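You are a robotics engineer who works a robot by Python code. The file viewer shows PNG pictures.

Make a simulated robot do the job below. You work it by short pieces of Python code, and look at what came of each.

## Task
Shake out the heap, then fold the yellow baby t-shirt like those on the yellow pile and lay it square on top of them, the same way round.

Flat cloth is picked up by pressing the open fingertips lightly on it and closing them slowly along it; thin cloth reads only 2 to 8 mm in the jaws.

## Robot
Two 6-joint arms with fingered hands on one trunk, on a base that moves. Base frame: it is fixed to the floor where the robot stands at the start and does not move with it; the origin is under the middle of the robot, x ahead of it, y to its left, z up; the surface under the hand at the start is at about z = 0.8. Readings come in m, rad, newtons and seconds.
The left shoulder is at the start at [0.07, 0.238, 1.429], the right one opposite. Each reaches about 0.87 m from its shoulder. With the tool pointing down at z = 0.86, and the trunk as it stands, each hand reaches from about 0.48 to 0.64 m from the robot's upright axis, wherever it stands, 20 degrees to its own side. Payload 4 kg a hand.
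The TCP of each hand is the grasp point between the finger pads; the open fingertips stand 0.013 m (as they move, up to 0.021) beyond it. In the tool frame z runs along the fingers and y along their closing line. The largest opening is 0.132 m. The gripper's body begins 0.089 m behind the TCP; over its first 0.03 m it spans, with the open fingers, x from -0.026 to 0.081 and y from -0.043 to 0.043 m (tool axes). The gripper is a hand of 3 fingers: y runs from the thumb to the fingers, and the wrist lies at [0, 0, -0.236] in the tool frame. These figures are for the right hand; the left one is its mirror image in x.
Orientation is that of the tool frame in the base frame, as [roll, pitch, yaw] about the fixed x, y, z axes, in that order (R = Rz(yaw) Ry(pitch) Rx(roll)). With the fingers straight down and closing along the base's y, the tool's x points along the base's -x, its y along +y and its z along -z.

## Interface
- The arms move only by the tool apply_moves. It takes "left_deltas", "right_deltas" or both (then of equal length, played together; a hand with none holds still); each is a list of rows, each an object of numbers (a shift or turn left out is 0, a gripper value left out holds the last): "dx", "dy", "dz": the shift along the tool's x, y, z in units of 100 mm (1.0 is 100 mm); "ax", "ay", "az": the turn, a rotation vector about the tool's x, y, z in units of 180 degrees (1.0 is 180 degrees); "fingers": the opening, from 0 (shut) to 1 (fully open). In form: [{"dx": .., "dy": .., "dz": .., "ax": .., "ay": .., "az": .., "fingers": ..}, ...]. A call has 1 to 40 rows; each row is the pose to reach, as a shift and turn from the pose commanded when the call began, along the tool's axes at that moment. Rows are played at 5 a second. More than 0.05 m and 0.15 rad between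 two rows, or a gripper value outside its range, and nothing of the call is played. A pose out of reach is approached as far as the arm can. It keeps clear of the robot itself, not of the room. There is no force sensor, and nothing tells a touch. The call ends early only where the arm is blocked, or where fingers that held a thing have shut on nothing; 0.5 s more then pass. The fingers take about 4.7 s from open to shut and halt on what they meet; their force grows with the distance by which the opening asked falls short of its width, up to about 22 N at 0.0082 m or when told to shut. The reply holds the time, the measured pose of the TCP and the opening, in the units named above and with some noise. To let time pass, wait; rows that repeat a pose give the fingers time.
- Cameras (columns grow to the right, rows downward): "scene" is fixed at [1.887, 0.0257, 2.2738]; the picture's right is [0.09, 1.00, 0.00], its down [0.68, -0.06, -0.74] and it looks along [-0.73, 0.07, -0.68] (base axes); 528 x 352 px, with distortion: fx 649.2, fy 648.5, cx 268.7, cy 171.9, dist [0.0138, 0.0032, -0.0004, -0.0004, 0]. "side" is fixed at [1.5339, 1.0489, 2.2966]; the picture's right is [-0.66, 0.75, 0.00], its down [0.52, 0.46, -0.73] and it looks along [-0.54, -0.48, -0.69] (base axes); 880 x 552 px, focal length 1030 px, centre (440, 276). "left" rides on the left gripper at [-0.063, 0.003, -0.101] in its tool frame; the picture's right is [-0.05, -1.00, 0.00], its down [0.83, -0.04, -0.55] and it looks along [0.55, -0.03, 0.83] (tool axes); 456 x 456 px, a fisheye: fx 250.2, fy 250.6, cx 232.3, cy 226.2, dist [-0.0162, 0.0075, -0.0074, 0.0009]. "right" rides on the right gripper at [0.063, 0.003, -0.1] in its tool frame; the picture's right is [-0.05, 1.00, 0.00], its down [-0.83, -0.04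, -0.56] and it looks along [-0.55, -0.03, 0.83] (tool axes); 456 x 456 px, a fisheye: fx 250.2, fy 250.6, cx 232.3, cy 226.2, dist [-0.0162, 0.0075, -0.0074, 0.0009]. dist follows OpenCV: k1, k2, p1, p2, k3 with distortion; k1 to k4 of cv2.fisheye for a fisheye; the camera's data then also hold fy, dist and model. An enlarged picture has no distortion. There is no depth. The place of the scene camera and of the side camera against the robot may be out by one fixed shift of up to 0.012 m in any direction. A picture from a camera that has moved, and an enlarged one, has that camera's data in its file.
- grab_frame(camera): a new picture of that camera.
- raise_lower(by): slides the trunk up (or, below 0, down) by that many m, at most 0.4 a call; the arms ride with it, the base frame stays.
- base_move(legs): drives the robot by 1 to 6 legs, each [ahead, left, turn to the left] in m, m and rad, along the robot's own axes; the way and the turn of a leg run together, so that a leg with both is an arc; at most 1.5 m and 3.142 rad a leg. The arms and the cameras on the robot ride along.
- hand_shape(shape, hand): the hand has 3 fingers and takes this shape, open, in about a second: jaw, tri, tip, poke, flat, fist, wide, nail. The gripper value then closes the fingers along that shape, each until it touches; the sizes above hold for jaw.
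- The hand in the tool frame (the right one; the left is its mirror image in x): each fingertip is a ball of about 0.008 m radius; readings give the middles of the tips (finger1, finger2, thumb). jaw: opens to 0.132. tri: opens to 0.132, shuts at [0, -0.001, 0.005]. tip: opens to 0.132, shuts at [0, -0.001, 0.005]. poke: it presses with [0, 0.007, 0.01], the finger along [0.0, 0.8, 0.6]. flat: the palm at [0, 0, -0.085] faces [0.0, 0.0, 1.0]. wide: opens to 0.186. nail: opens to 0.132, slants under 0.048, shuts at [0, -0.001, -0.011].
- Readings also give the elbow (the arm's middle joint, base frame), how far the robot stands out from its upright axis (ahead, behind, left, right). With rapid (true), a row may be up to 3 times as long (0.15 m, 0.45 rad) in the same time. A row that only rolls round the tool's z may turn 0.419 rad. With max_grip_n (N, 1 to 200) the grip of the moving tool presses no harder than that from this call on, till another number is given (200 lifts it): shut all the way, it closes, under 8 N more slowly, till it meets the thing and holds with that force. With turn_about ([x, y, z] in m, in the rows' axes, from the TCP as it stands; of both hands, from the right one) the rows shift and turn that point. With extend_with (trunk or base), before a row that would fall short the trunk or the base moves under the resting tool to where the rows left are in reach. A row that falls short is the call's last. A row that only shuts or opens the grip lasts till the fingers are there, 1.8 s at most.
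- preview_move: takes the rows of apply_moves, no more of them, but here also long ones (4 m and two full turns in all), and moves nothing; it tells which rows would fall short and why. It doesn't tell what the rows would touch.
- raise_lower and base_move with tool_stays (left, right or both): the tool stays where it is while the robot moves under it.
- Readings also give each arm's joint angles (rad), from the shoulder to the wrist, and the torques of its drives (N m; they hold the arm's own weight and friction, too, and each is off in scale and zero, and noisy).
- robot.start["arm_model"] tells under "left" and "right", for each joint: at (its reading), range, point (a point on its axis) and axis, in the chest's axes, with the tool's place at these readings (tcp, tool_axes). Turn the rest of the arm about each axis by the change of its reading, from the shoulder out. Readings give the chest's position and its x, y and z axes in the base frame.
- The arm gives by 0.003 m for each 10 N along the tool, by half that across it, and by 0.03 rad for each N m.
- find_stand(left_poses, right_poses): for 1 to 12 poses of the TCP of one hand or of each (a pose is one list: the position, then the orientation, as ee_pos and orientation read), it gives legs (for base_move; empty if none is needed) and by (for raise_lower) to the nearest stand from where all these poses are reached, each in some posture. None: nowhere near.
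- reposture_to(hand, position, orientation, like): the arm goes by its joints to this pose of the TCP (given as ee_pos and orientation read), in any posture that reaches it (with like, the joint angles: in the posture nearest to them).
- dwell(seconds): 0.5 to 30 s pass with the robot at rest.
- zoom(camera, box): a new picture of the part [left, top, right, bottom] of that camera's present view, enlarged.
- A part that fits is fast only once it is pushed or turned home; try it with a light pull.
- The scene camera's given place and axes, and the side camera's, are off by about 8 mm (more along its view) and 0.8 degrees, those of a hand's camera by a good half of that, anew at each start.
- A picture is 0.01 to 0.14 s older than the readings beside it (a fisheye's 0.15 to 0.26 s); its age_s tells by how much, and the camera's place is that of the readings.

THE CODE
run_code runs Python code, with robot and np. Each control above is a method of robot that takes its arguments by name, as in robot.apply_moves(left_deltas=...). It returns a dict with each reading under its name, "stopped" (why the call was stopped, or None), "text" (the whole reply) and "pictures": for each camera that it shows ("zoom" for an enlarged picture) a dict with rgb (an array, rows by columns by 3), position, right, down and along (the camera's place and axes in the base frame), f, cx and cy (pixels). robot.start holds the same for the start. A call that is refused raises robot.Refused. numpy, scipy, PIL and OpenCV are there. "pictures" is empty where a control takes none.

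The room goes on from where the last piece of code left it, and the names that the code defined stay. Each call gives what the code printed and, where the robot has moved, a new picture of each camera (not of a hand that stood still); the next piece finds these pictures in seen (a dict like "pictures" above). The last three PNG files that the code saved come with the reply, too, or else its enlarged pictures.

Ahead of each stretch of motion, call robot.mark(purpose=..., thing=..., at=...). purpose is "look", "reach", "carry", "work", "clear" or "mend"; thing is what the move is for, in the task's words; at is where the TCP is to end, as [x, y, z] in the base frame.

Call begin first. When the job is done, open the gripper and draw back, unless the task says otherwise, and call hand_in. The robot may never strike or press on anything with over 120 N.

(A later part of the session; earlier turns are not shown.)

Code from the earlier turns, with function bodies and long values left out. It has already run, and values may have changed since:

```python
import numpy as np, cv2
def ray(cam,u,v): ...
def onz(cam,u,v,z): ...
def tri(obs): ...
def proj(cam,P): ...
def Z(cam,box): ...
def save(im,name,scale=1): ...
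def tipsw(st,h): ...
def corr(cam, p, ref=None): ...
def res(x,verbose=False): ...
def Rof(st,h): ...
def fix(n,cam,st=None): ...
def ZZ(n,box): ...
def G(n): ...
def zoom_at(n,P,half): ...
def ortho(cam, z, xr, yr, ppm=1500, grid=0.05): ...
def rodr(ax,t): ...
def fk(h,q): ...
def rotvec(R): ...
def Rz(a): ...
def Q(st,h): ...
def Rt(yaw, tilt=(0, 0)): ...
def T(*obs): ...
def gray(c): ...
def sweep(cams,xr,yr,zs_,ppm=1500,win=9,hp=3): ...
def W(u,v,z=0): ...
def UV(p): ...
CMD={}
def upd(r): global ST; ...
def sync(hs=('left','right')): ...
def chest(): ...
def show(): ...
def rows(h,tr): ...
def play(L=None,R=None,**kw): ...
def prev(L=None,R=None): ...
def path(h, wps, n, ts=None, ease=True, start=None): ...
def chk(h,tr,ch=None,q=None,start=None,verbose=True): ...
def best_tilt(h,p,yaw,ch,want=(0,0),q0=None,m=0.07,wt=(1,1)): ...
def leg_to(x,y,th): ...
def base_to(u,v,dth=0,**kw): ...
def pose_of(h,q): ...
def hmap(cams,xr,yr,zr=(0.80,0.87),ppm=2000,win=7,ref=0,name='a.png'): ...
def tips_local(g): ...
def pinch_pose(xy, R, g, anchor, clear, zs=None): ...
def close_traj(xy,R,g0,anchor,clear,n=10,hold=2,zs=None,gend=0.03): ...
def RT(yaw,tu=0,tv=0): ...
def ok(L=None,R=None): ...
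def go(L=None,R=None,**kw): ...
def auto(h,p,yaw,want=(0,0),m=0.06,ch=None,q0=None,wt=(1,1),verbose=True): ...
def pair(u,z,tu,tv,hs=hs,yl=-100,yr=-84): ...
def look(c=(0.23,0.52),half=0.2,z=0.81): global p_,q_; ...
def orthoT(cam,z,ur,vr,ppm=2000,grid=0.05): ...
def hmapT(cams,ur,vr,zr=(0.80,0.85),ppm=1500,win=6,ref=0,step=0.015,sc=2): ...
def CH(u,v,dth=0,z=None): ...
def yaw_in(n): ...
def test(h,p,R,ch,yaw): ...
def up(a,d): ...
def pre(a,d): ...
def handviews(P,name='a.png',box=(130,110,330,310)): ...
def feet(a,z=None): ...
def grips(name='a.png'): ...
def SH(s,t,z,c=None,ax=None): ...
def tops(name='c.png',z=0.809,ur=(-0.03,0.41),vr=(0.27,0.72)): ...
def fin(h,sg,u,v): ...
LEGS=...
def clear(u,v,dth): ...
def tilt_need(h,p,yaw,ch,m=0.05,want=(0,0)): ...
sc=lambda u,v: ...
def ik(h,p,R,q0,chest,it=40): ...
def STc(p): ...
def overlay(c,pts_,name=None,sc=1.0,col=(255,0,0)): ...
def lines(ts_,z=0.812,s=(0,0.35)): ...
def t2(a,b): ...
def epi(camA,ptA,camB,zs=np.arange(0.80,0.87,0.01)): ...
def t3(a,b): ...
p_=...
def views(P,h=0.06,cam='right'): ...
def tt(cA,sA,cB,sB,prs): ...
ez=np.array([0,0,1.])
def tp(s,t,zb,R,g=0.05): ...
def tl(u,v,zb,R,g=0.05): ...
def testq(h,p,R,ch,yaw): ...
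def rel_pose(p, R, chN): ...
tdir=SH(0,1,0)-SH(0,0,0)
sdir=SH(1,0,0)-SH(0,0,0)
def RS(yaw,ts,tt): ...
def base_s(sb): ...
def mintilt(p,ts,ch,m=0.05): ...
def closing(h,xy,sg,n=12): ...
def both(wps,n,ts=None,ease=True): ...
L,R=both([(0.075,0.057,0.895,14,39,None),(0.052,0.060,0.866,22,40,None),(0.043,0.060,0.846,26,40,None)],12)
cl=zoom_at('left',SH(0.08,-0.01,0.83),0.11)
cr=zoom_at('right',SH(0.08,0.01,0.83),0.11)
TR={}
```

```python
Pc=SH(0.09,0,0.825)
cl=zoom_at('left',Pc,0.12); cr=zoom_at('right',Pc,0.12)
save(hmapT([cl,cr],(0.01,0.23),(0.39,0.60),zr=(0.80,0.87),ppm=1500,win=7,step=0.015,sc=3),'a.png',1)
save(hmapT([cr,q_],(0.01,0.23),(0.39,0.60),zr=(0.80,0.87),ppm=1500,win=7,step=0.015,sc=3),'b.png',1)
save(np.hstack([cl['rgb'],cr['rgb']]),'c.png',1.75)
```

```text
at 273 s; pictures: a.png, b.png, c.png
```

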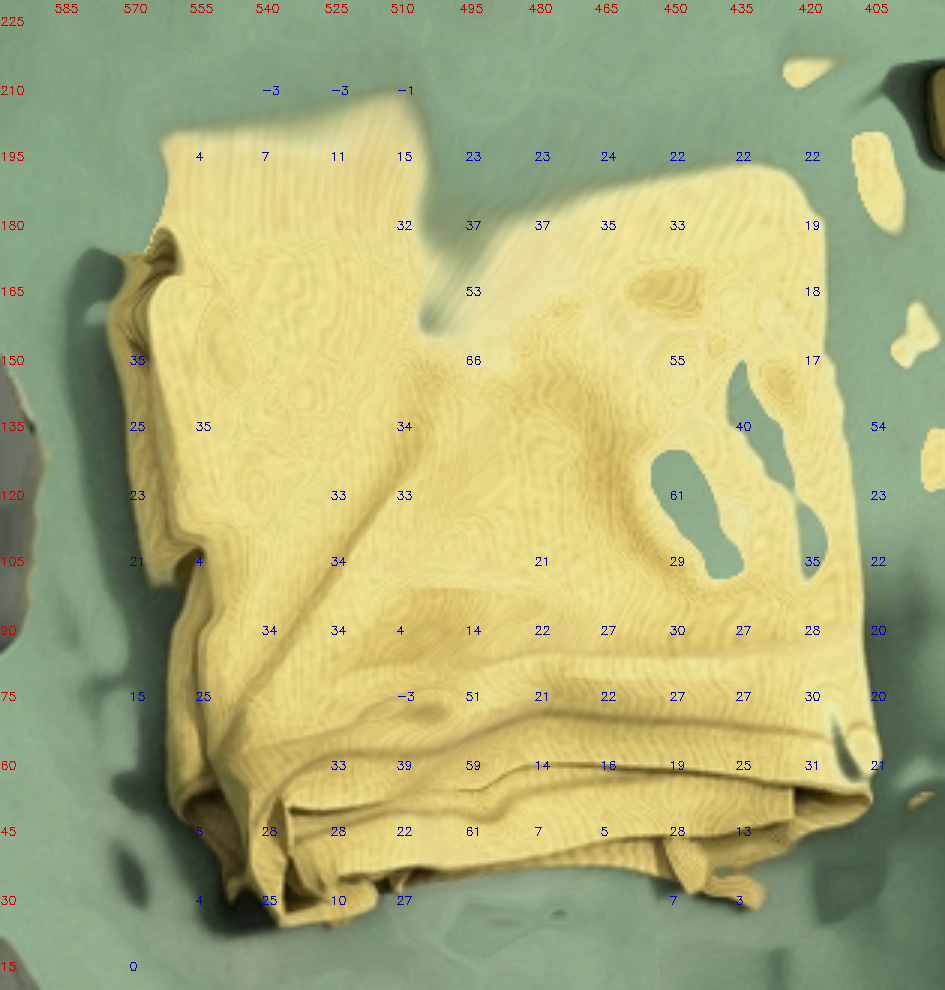

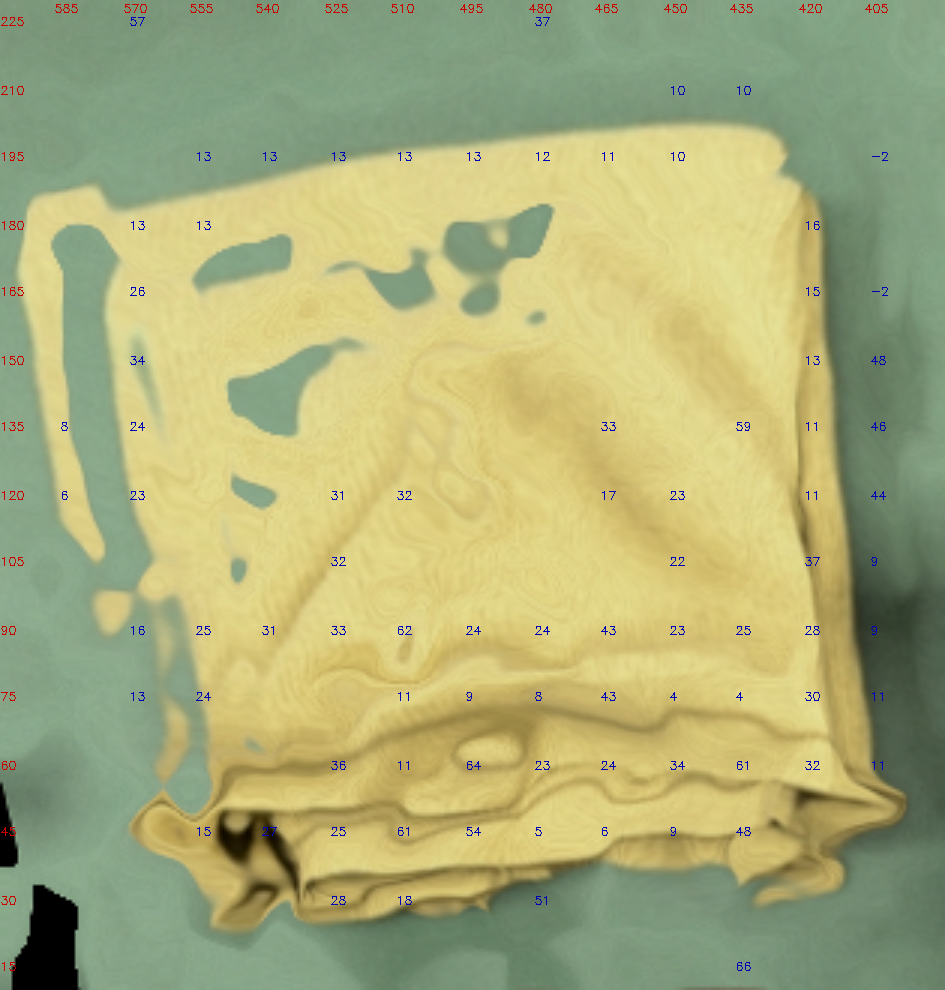

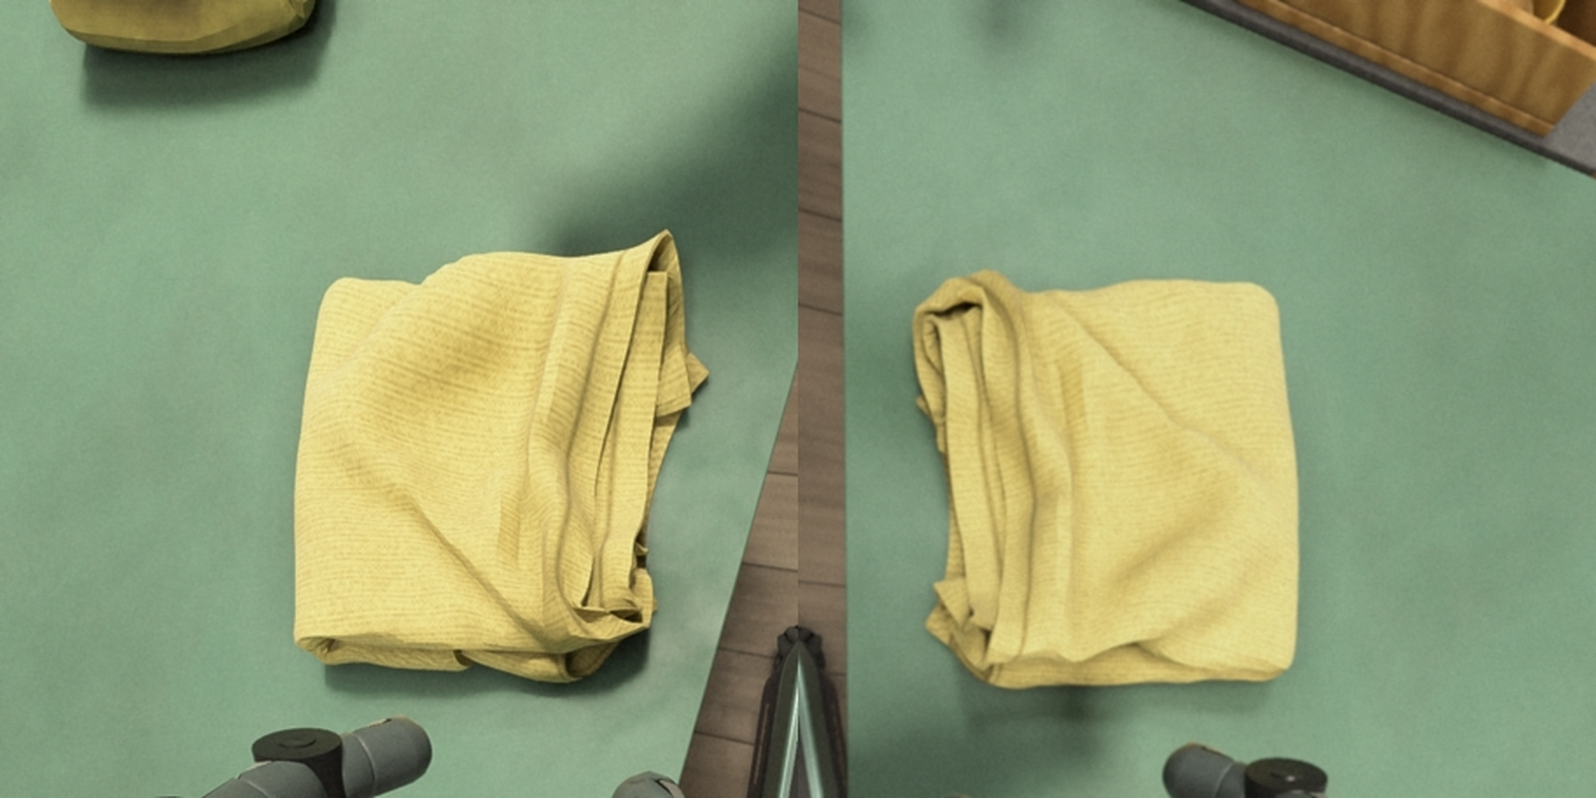

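```python
def rep(x): return repr(x).replace('np.float64','').replace('array','')
for hd in (-8,-12,-16):
    ch=CH(-0.383,0.418,hd)
    print('pick',hd,rep([testq('left',p,R,ch,-82) for p,R in [(W(0.178,0.501,0.818),RT(-82.5,-14,-2)),(W(0.165,0.499,0.82),RT(-82.5,-14,-2)),(W(0.15,0.497,0.92),RT(-82.5,5,-5))]]))
LAY=[(W(0.306,0.12,1.02),RT(-180,0,-15)),(W(0.306,0.135,0.985),RT(-180,0,-18)),(W(0.306,0.21,0.972),RT(-180,0,-35)),(W(0.306,0.262,0.93),RT(-180,0,-48)),(W(0.306,0.285,0.879),RT(-180,0,-55)),(W(0.306,0.335,0.885),RT(-180,0,-55))]
for stn in [(-0.24,0.30,-25),(-0.24,0.33,-32),(-0.2,0.35,-35),(-0.26,0.25,-22),(-0.2,0.42,-42)]:
    for cz in (1.42,1.47):
        ch=CH(*stn,cz); print(stn,cz,round(clear(*stn),3),rep([testq('left',p,R,ch,-180)[1:] for p,R in LAY]))
```

```text
pick -8 [(([ 0.68, -0.11,  0.77,  0.  , -1.69,  0.35]), (0.0), (0.17)), (([ 0.62, -0.12,  0.88, -0.01, -1.74,  0.35]), (0.0), (0.13)), (([ 0.32, -0.21,  1.67, -0.14, -1.89,  0.28]), (0.0), (-0.04))]
pick -12 [(([ 0.6 , -0.03,  0.91,  0.06, -1.75,  0.37]), (0.0), (0.21)), (([ 0.55, -0.05,  1.01,  0.05, -1.79,  0.37]), (0.0), (0.18)), (([ 0.28, -0.11,  1.74, -0.04, -1.92,  0.35]), (0.0), (0.06))]
pick -16 [(([ 0.53,  0.04,  1.03,  0.14, -1.79,  0.4 ]), (0.0), (0.22)), (([ 0.48,  0.03,  1.11,  0.13, -1.82,  0.41]), (0.0002), (0.18)), (([ 0.24,  0.  ,  1.81,  0.07, -1.94,  0.44]), (0.0), (0.07))]
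(-0.24, 0.3, -25) 1.42 0.092 [((0.0001), (-0.08)), ((0.0), (-0.03)), ((0.0), (0.27)), ((0.0001), (0.48)), ((0.0), (0.51)), ((0.0), (0.62))]
(-0.24, 0.3, -25) 1.47 0.092 [((0.0), (-0.06)), ((0.0), (-0.02)), ((0.0001), (0.26)), ((0.0001), (0.44)), ((0.0001), (0.46)), ((0.0002), (0.55))]
(-0.24, 0.33, -32) 1.42 0.121 [((0.0), (0.01)), ((0.0), (0.05)), ((0.0), (0.37)), ((0.0), (0.58)), ((0.0), (0.59)), ((0.0), (0.7))]
(-0.24, 0.33, -32) 1.47 0.121 [((0.0), (0.02)), ((0.0), (0.06)), ((0.0001), (0.35)), ((0.0), (0.52)), ((0.0001), (0.52)), ((0.0), (0.62))]
(-0.2, 0.35, -35) 1.42 0.106 [((0.0001), (-0.07)), ((0.0), (-0.02)), ((0.0), (0.35)), ((0.0), (0.59)), ((0.0), (0.59)), ((0.0), (0.72))]
(-0.2, 0.35, -35) 1.47 0.106 [((0.0), (-0.06)), ((0.0), (-0.0)), ((0.0), (0.33)), ((0.0), (0.52)), ((0.0001), (0.52)), ((0.0), (0.63))]
(-0.26, 0.25, -22) 1.42 0.084 [((0.0), (-0.01)), ((0.0), (0.04)), ((0.0001), (0.34)), ((0.0), (0.53)), ((0.0), (0.54)), ((0.0001), (0.64))]
(-0.26, 0.25, -22) 1.47 0.084 [((0.0), (0.0)), ((0.0), (0.05)), ((0.0001), (0.32)), ((0.0), (0.48)), ((0.0), (0.49)), ((0.0), (0.58))]
(-0.2, 0.42, -42) 1.42 0.112 [((0.0), (-0.0)), ((0.0), (0.02)), ((0.0), (0.34)), ((0.0), (0.56)), ((0.0), (0.56)), ((0.0), (0.7))]
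(-0.2, 0.42, -42) 1.47 0.112 [((0.0), (0.0)), ((0.0), (0.03)), ((0.0002), (0.31)), ((0.0002), (0.49)), ((0.0), (0.5)), ((0.0), (0.61))]
at 273 s; pictures: none, as the robot has not moved
```

```python
robot.mark(purpose='reach',thing='fold edge of the folded yellow t-shirt',at=W(0.17,0.5,0.82).tolist())
r=base_to(-0.38,0.418,-13); print(r.get('stopped')); show()
Rp=RT(-82.5,-14,-2); g0=0.31
xy=W(0.152,0.4965)[:2]
a0=pinch_pose(xy,Rp,g0,'t',-0.004)
print(np.round([UV(a0[0]+Rp@x) for x in tips_local(g0)],4))
tr=path('left',[(W(0.135,0.485,0.895),RT(-92,0,-10),0.32),(a0[0]+ez*0.05,RT(-82.5,-11,-2),g0)],11)
go(L=tr)
look((0.13,0.495),0.14,0.83)
cl=zoom_at('left',W(0.165,0.497,0.825),0.09); save(np.hstack([orthoT(c,0.82,(0.08,0.25),(0.39,0.61),2400,0.02) for c in (cl,p_,q_)]),'c.png')
```

```text
None
left [0.4144 0.0999 0.9112] uv [0.0799 0.4535 0.9112] err mm [0. 0. 0.] rot 0.0 w 0.0428 q [-0.06  0.04  2.03  0.52 -1.66  0.13]
right [ 0.4247 -0.1678  0.9103] uv [0.0192 0.1926 0.9103] err mm [0. 0. 0.] rot 0.0 w 0.0424 q [-0.07  0.02  2.03  0.51 -1.66  0.13]
t 274.6 base [-0.0259, -0.0559, 0.041] [-0.3859  0.4194] chest z 1.3403
[[0.2059 0.5157 0.8075]
 [0.2091 0.4919 0.8076]
 [0.152  0.4965 0.8225]]
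left n 11 step 0.014 rot 0.100 dq 0.10 margin 0.08 (7, 4) err 0.0000 bad [] q [ 0.53 -0.03  1.19  0.06 -1.91  0.39]
left [0.5001 0.1719 0.8696] uv [0.1816 0.5003 0.8696] err mm [0.2 0.  0.3] rot 0.2 w 0.0408 q [ 0.52 -0.03  1.22  0.06 -1.92  0.39]
right [ 0.4246 -0.1679  0.9104] uv [0.0191 0.1925 0.9104] err mm [-0.1 -0.1  0.1] rot 0.0 w 0.0424 q [-0.07  0.02  2.03  0.51 -1.66  0.13]
t 277.3 base [-0.0258, -0.0559, 0.041] [-0.3858  0.4194] chest z 1.3403
at 277 s; pictures: scene, right, left, side, a.png, b.png, c.png
```

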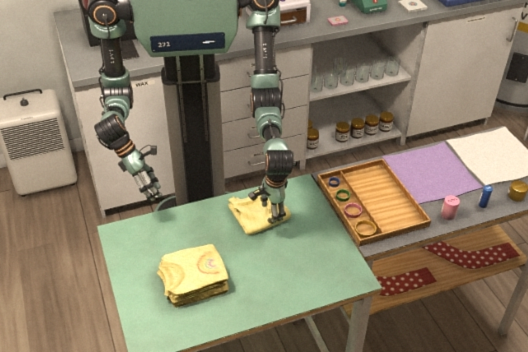

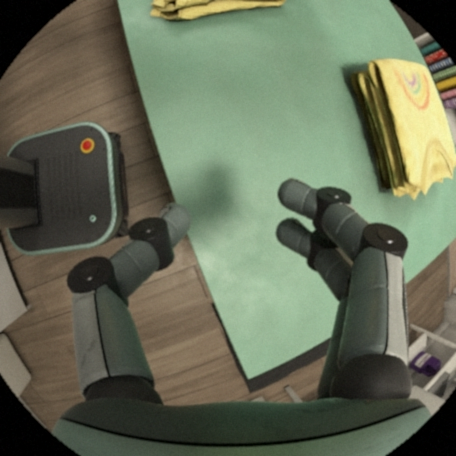

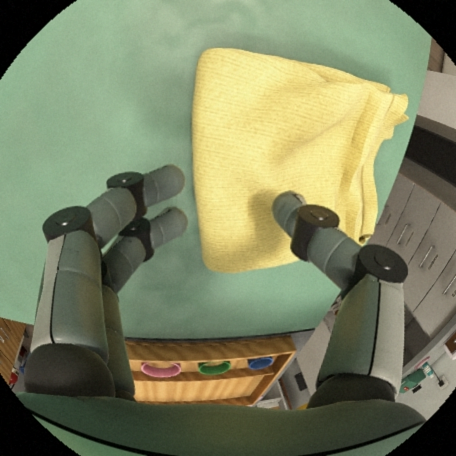

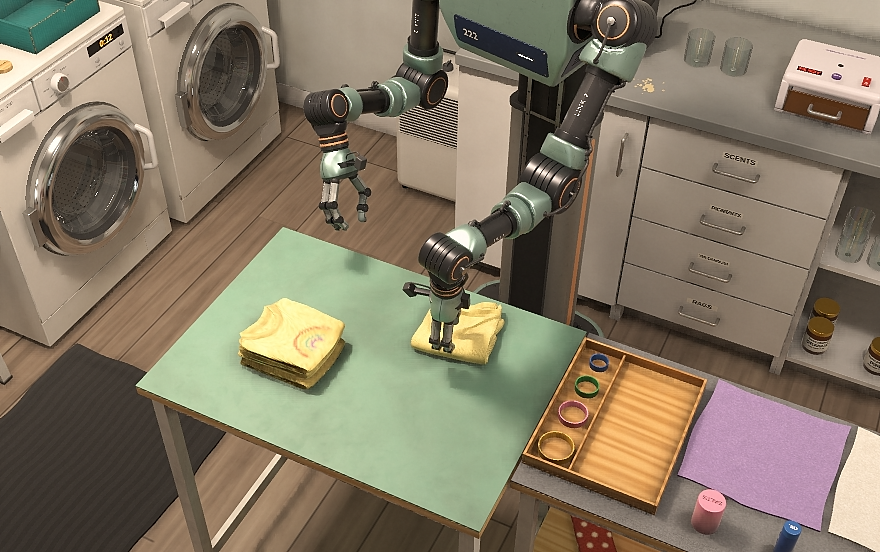

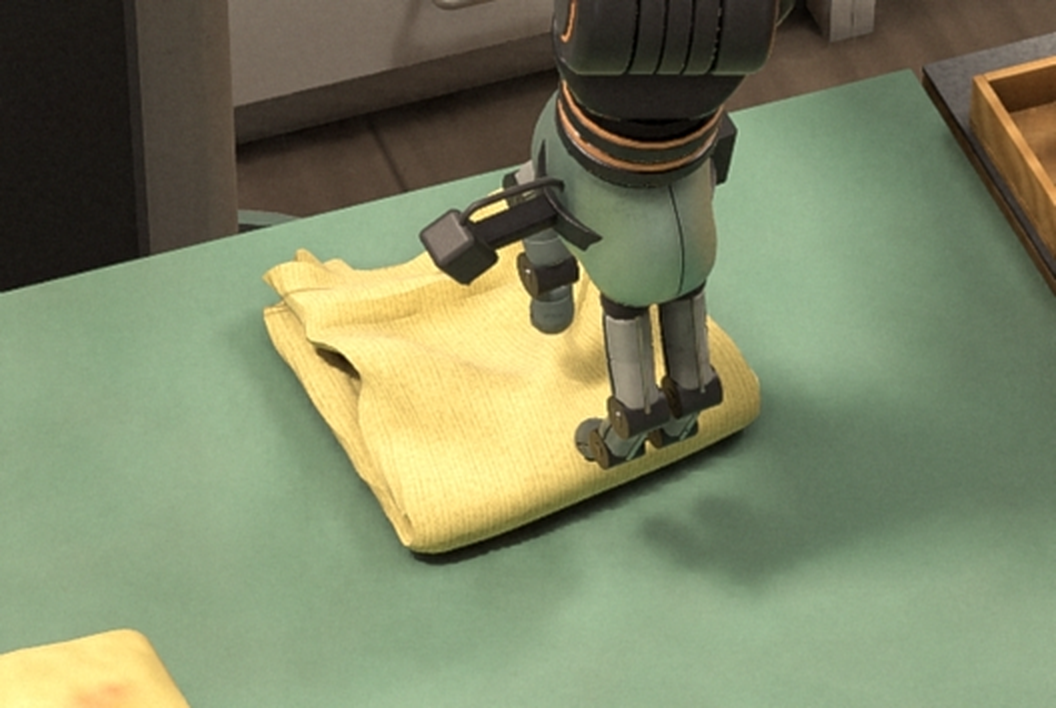

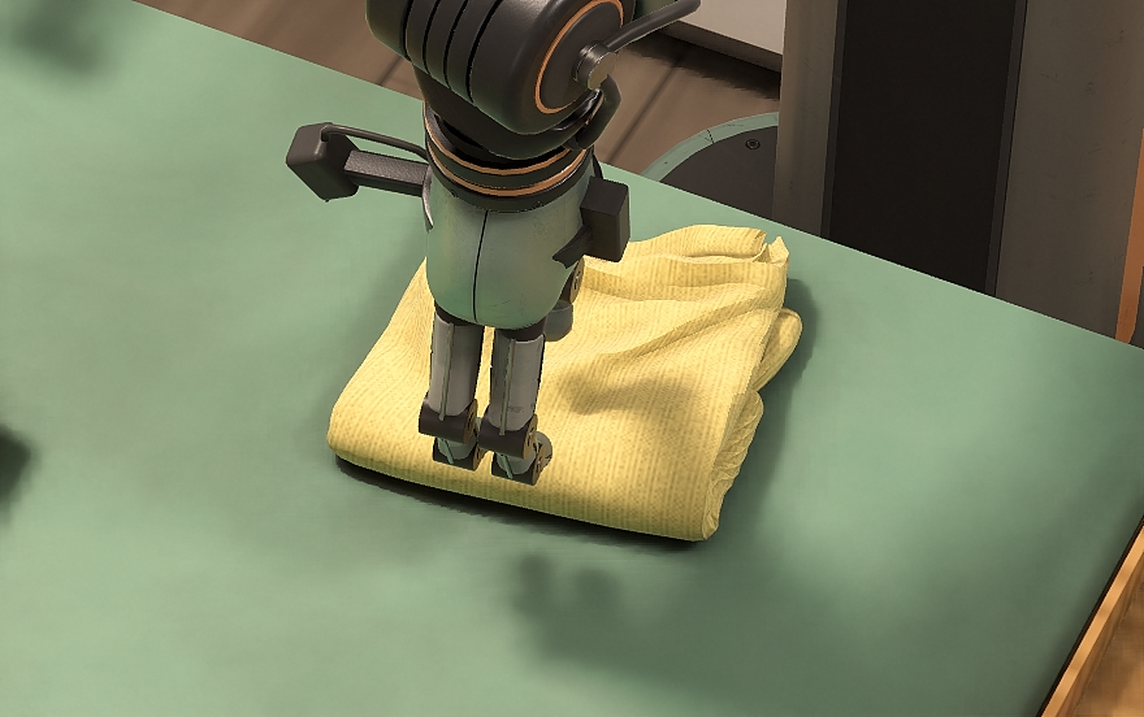

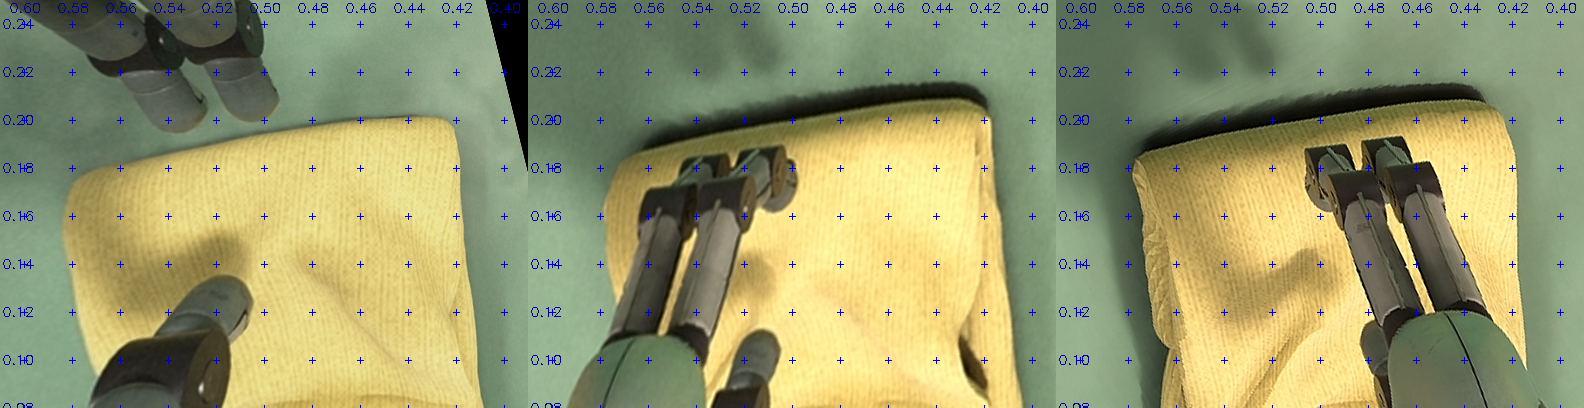

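```python
xy=W(0.152,0.496)[:2]
a0=pinch_pose(xy,Rp,g0,'t',-0.004)
cl_=[]
for g in np.linspace(g0,0,14)[1:]:
    f=1-g/g0; Ri=RT(-82.5,-14-6*min(1,f*1.5),-2)
    cl_.append((pinch_pose(xy,Ri,max(g,0.07),'t',np.interp(g,[0.05,0.16,0.31],[0.001,-0.0035,-0.004]))[0],Ri,g))
cl_+=[cl_[-1]]*2
print(np.round([UV(cl_[-1][0]+cl_[-1][1]@x) for x in tips_local(0.07)],4))
tr=path('left',[a0],7)+cl_
go(L=tr)
a_,b_,c_=views(W(0.15,0.497,0.825),0.085,'left'); save(c_['rgb'],'c.png',1.9)
```

```text
[[0.1746 0.5111 0.8128]
 [0.1777 0.4873 0.8125]
 [0.152  0.496  0.8224]]
left n 22 step 0.009 rot 0.012 dq 0.05 margin 0.11 (0, 4) err 0.0002 bad [] q [ 0.63 -0.02  0.85  0.1  -1.82  0.38]
left [0.4863 0.1656 0.8217] uv [0.1666 0.4979 0.8217] err mm [0.5 0.2 0. ] rot 0.1 w 0.0092 q [ 0.61 -0.03  0.89  0.1  -1.83  0.39]
right [ 0.4246 -0.1679  0.9104] uv [0.0191 0.1925 0.9104] err mm [-0.1 -0.1  0.1] rot 0.0 w 0.0424 q [-0.07  0.02  2.03  0.51 -1.66  0.13]
t 282.2 base [-0.0258, -0.0559, 0.041] [-0.3858  0.4194] chest z 1.3403
at 282 s; pictures: scene, left, side, a.png, b.png, c.png
```

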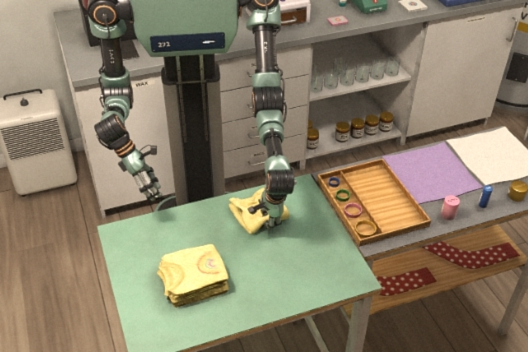

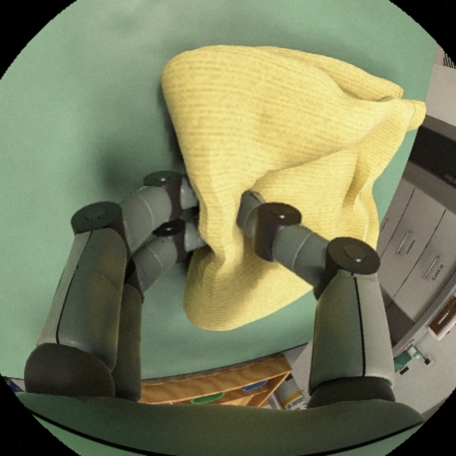

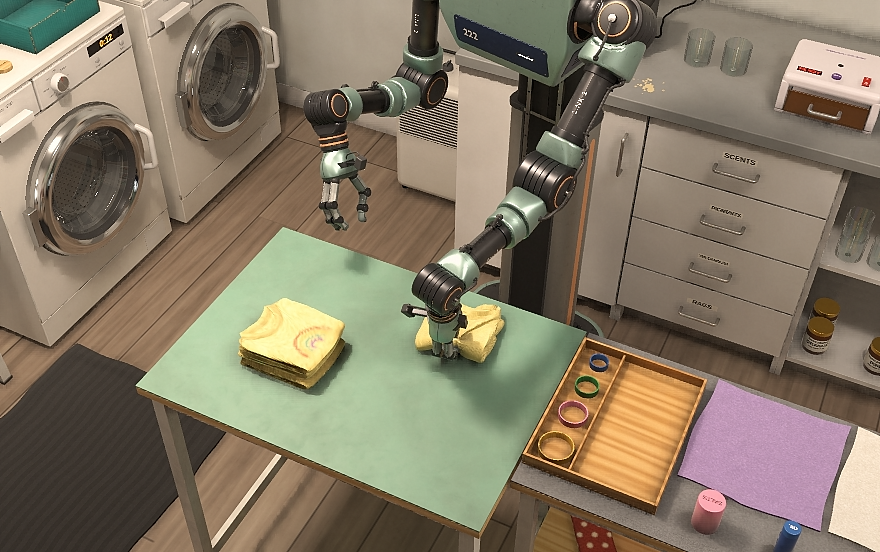

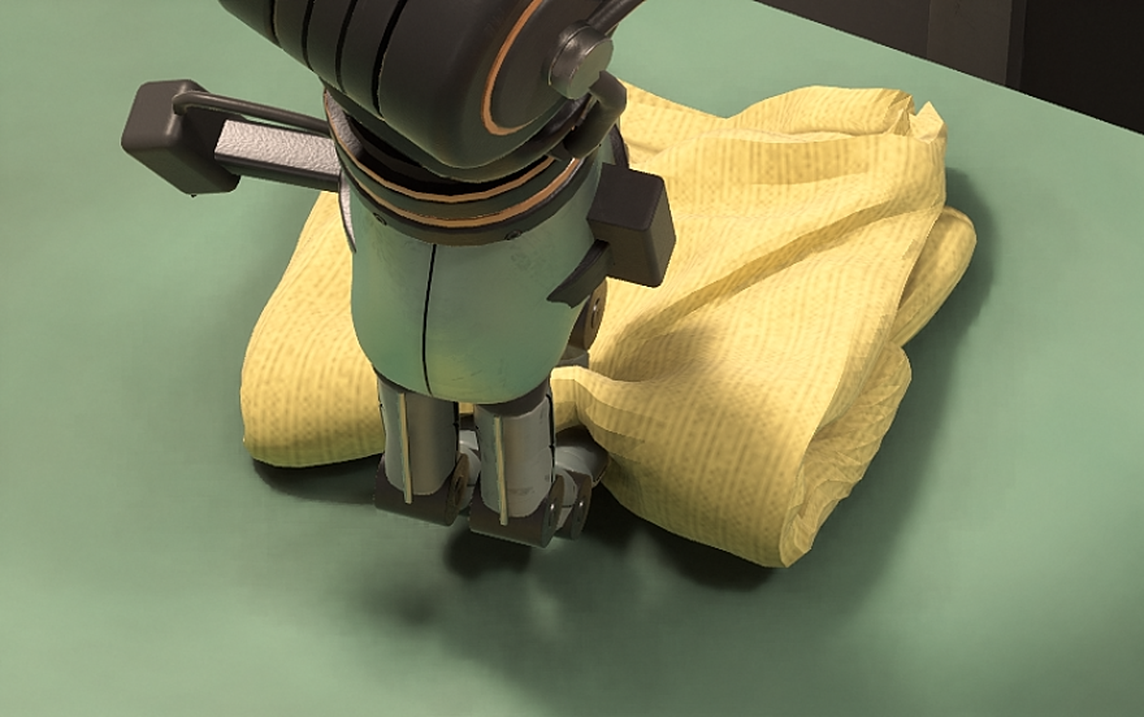

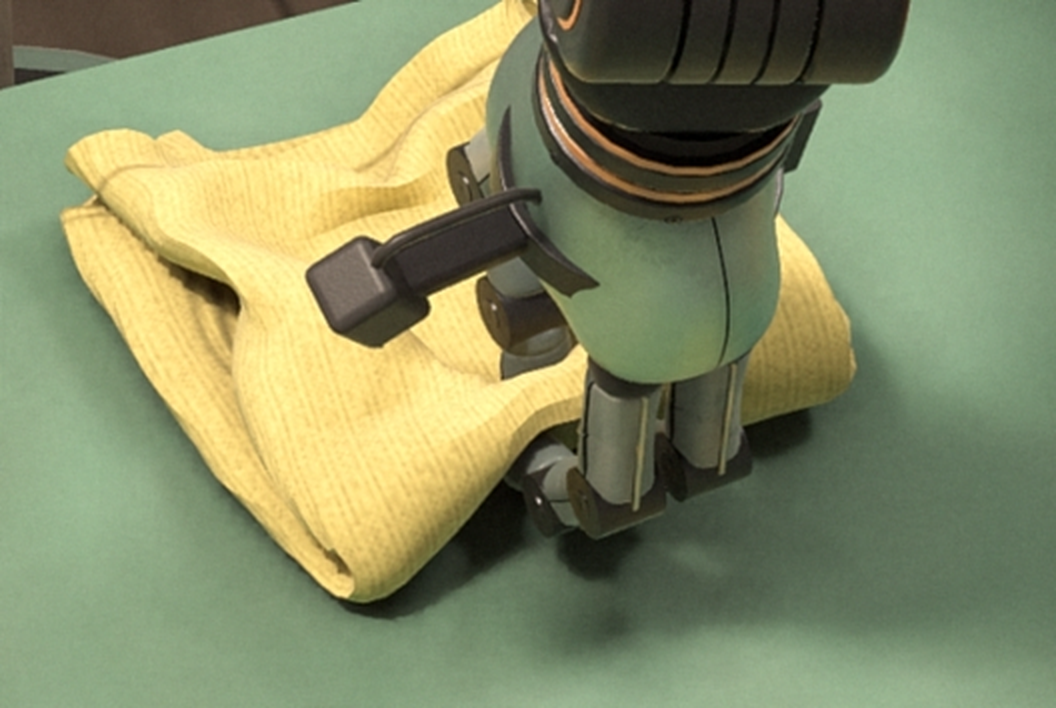

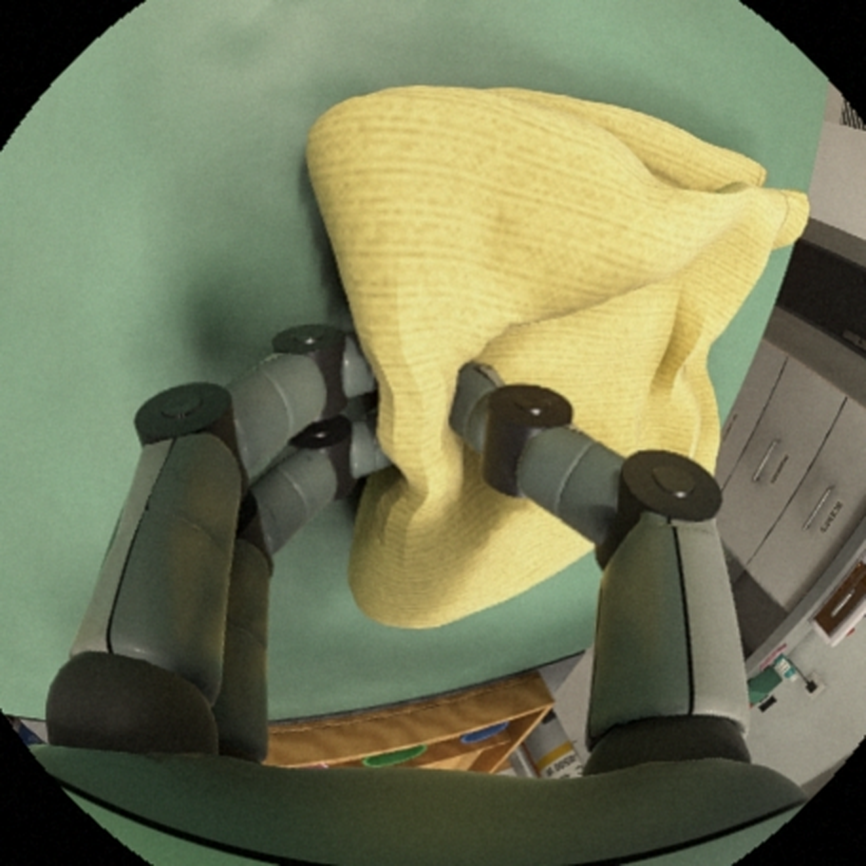

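```python
show()
```

```text
left [0.4863 0.1656 0.8217] uv [0.1666 0.4979 0.8217] err mm [0.5 0.2 0. ] rot 0.1 w 0.0092 q [ 0.61 -0.03  0.89  0.1  -1.83  0.39]
right [ 0.4246 -0.1679  0.9104] uv [0.0191 0.1925 0.9104] err mm [-0.1 -0.1  0.1] rot 0.0 w 0.0424 q [-0.07  0.02  2.03  0.51 -1.66  0.13]
t 282.2 base [-0.0258, -0.0559, 0.041] [-0.3858  0.4194] chest z 1.3403
at 282 s; pictures: none, as the robot has not moved
```

```python
look((0.25,0.38),0.30,0.83)
c=G('left'); save(c['rgb'],'c.png',1.8)
print(LEGS)
```

```text
[(0.005, 0.04, 0.005, 0.04), (0.005, 0.04, 0.675, 0.712), (0.005, 0.04, 0.735, 0.77), (0.04, 0.5, 0.005, 0.04), (0.04, 0.5, 0.675, 0.77), (0.02, 0.4, 0.77, 1.5), (-1.2, -0.76, 0.0, 1.5)]
at 282 s; pictures: a.png, b.png, c.png
```

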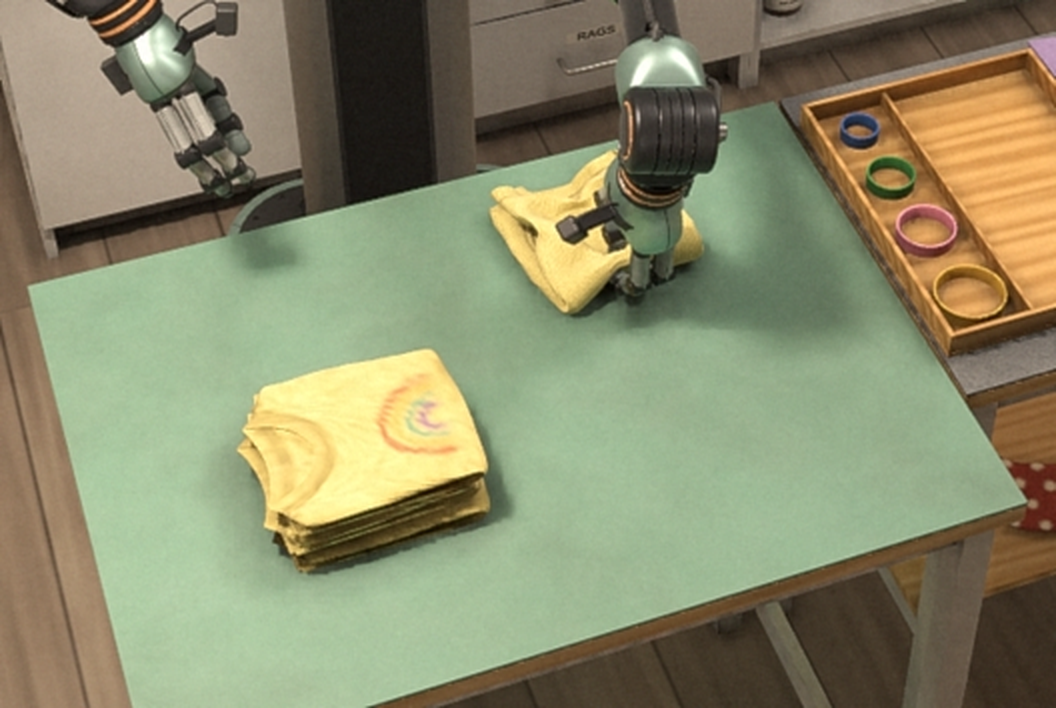

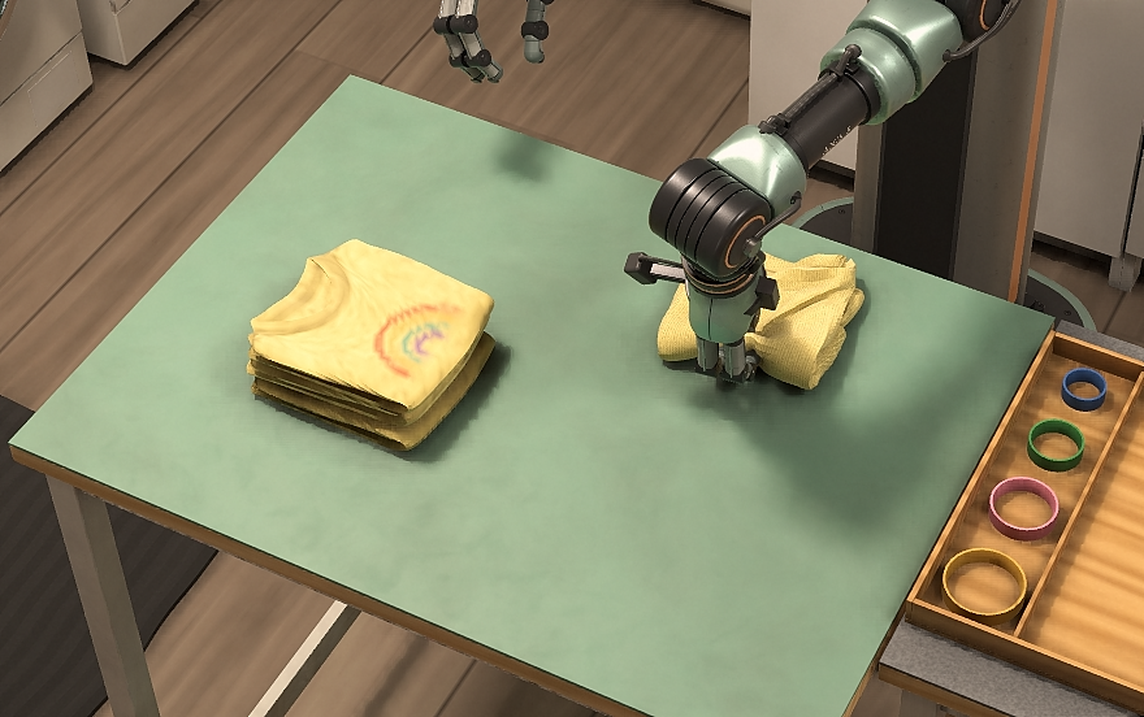

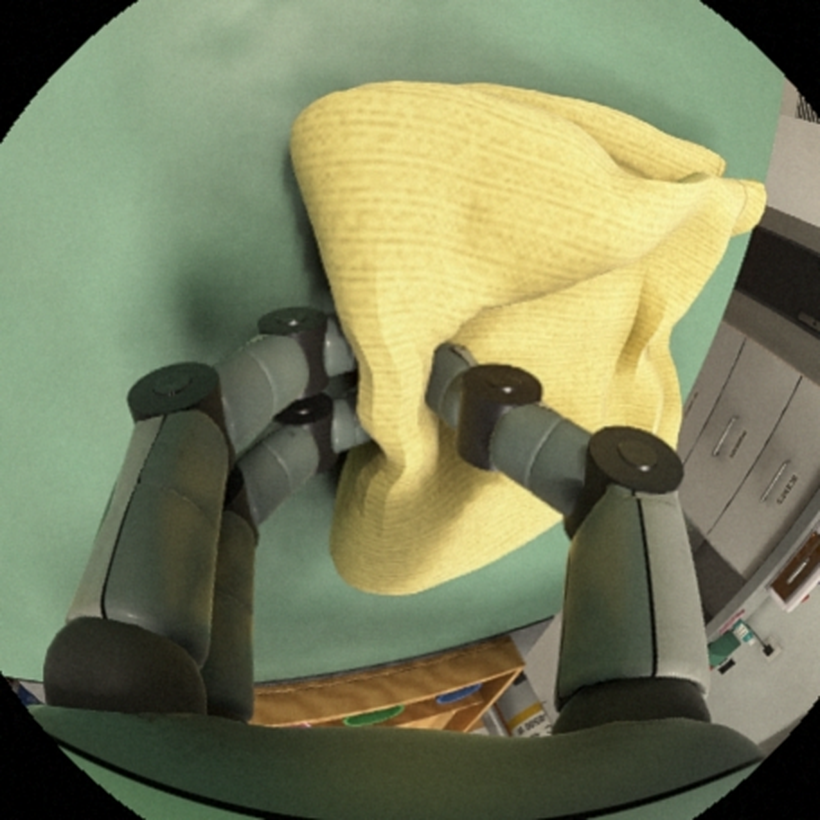

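```python
chN=CH(-0.26,0.33,-34,1.45)
print('clear',clear(-0.26,0.33,-34))
lay=[(W(0.306,0.12,1.02),RT(-180,0,-15)),(W(0.306,0.135,0.985),RT(-180,0,-18)),(W(0.306,0.21,0.972),RT(-180,0,-35)),(W(0.306,0.262,0.93),RT(-180,0,-48)),(W(0.306,0.285,0.879),RT(-180,0,-55)),(W(0.306,0.335,0.885),RT(-180,0,-55)),(W(0.306,0.36,0.95),RT(-180,0,-35))]
for p,R in lay: print(np.round(UV(p),3),testq('left',p,R,chN,-180))
# lift options
for z in (0.88,0.91,0.93,0.95):
    for u in (0.15,0.17,0.19):
        print(z,u,tilt_need('left',W(u,0.49,z),-82.5,chest()))
pr,Rr=rel_pose(lay[0][0]-np.array([0,0,0.11]),lay[0][1],chN)
print('pose now that rides there',np.round(UV(pr),3))
```

```text
clear 0.1418608987336027
[0.306 0.12  1.02 ] (array([ 0.49, -0.11,  1.38,  0.12, -1.71, -0.91]), np.float64(0.0), np.float64(0.1))
[0.306 0.135 0.985] (array([ 0.41, -0.05,  1.37,  0.21, -1.61, -0.93]), np.float64(0.0), np.float64(0.14))
[0.306 0.21  0.972] (array([ 0.16,  0.26,  1.55,  0.77, -1.37, -1.  ]), np.float64(0.0), np.float64(0.43))
[0.306 0.262 0.93 ] (array([ 0.02,  0.43,  1.39,  1.25, -1.09, -1.32]), np.float64(0.0), np.float64(0.6))
[0.306 0.285 0.879] (array([ 0.06,  0.42,  1.07,  1.53, -1.05, -1.71]), np.float64(0.0001), np.float64(0.59))
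[0.306 0.335 0.885] (array([-0.01,  0.52,  1.09,  1.66, -1.07, -1.76]), np.float64(0.0), np.float64(0.69))
[0.306 0.36  0.95 ] (array([-0.12,  0.68,  1.59,  1.23, -1.15, -1.11]), np.float64(0.0), np.float64(0.85))
0.88 0.15 (array([-1., -2.]), np.float64(0.05), np.float64(0.0))
0.88 0.17 (array([0., 0.]), np.float64(0.05), np.float64(0.0))
0.88 0.19 (array([0., 0.]), np.float64(0.09), np.float64(0.0))
0.91 0.15 (array([ 1., -3.]), np.float64(0.05), np.float64(0.0))
0.91 0.17 (array([0., 0.]), np.float64(0.05), np.float64(0.0))
0.91 0.19 (array([0., 0.]), np.float64(0.09), np.float64(0.0))
0.93 0.15 (array([ 5., -5.]), np.float64(0.05), np.float64(0.0))
0.93 0.17 (array([ 3., -3.]), np.float64(0.05), np.float64(0.0))
0.93 0.19 (array([ 1., -0.]), np.float64(0.05), np.float64(0.0))
0.95 0.15 (array([ 8., -7.]), np.float64(0.05), np.float64(0.0001))
0.95 0.17 (array([ 7., -5.]), np.float64(0.05), np.float64(0.0))
0.95 0.19 (array([ 6., -1.]), np.float64(0.05), np.float64(0.0))
pose now that rides there [0.224 0.428 0.91 ]
at 282 s; pictures: none, as the robot has not moved
```

```python
robot.mark(purpose='carry',thing='folded yellow baby t-shirt',at=[float(x) for x in W(0.306,0.285,0.879)])
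upd(robot.raise_lower(by=0.11));sync();show()
views(W(0.15,0.49,0.88),0.13,'left');
```

```text
left [0.4866 0.1657 0.9309] uv [0.1669 0.4979 0.9309] err mm [0. 0. 0.] rot 0.0 w 0.0084 q [ 0.61 -0.03  0.89  0.1  -1.83  0.39]
right [ 0.4253 -0.1675  1.0196] uv [0.0199 0.1927 1.0196] err mm [0. 0. 0.] rot 0.0 w 0.0428 q [-0.07  0.02  2.03  0.5  -1.66  0.13]
t 284.1 base [-0.0258, -0.0559, 0.041] [-0.3858  0.4194] chest z 1.45
at 284 s; pictures: scene, right, left, side, a.png, b.png, c.png
```

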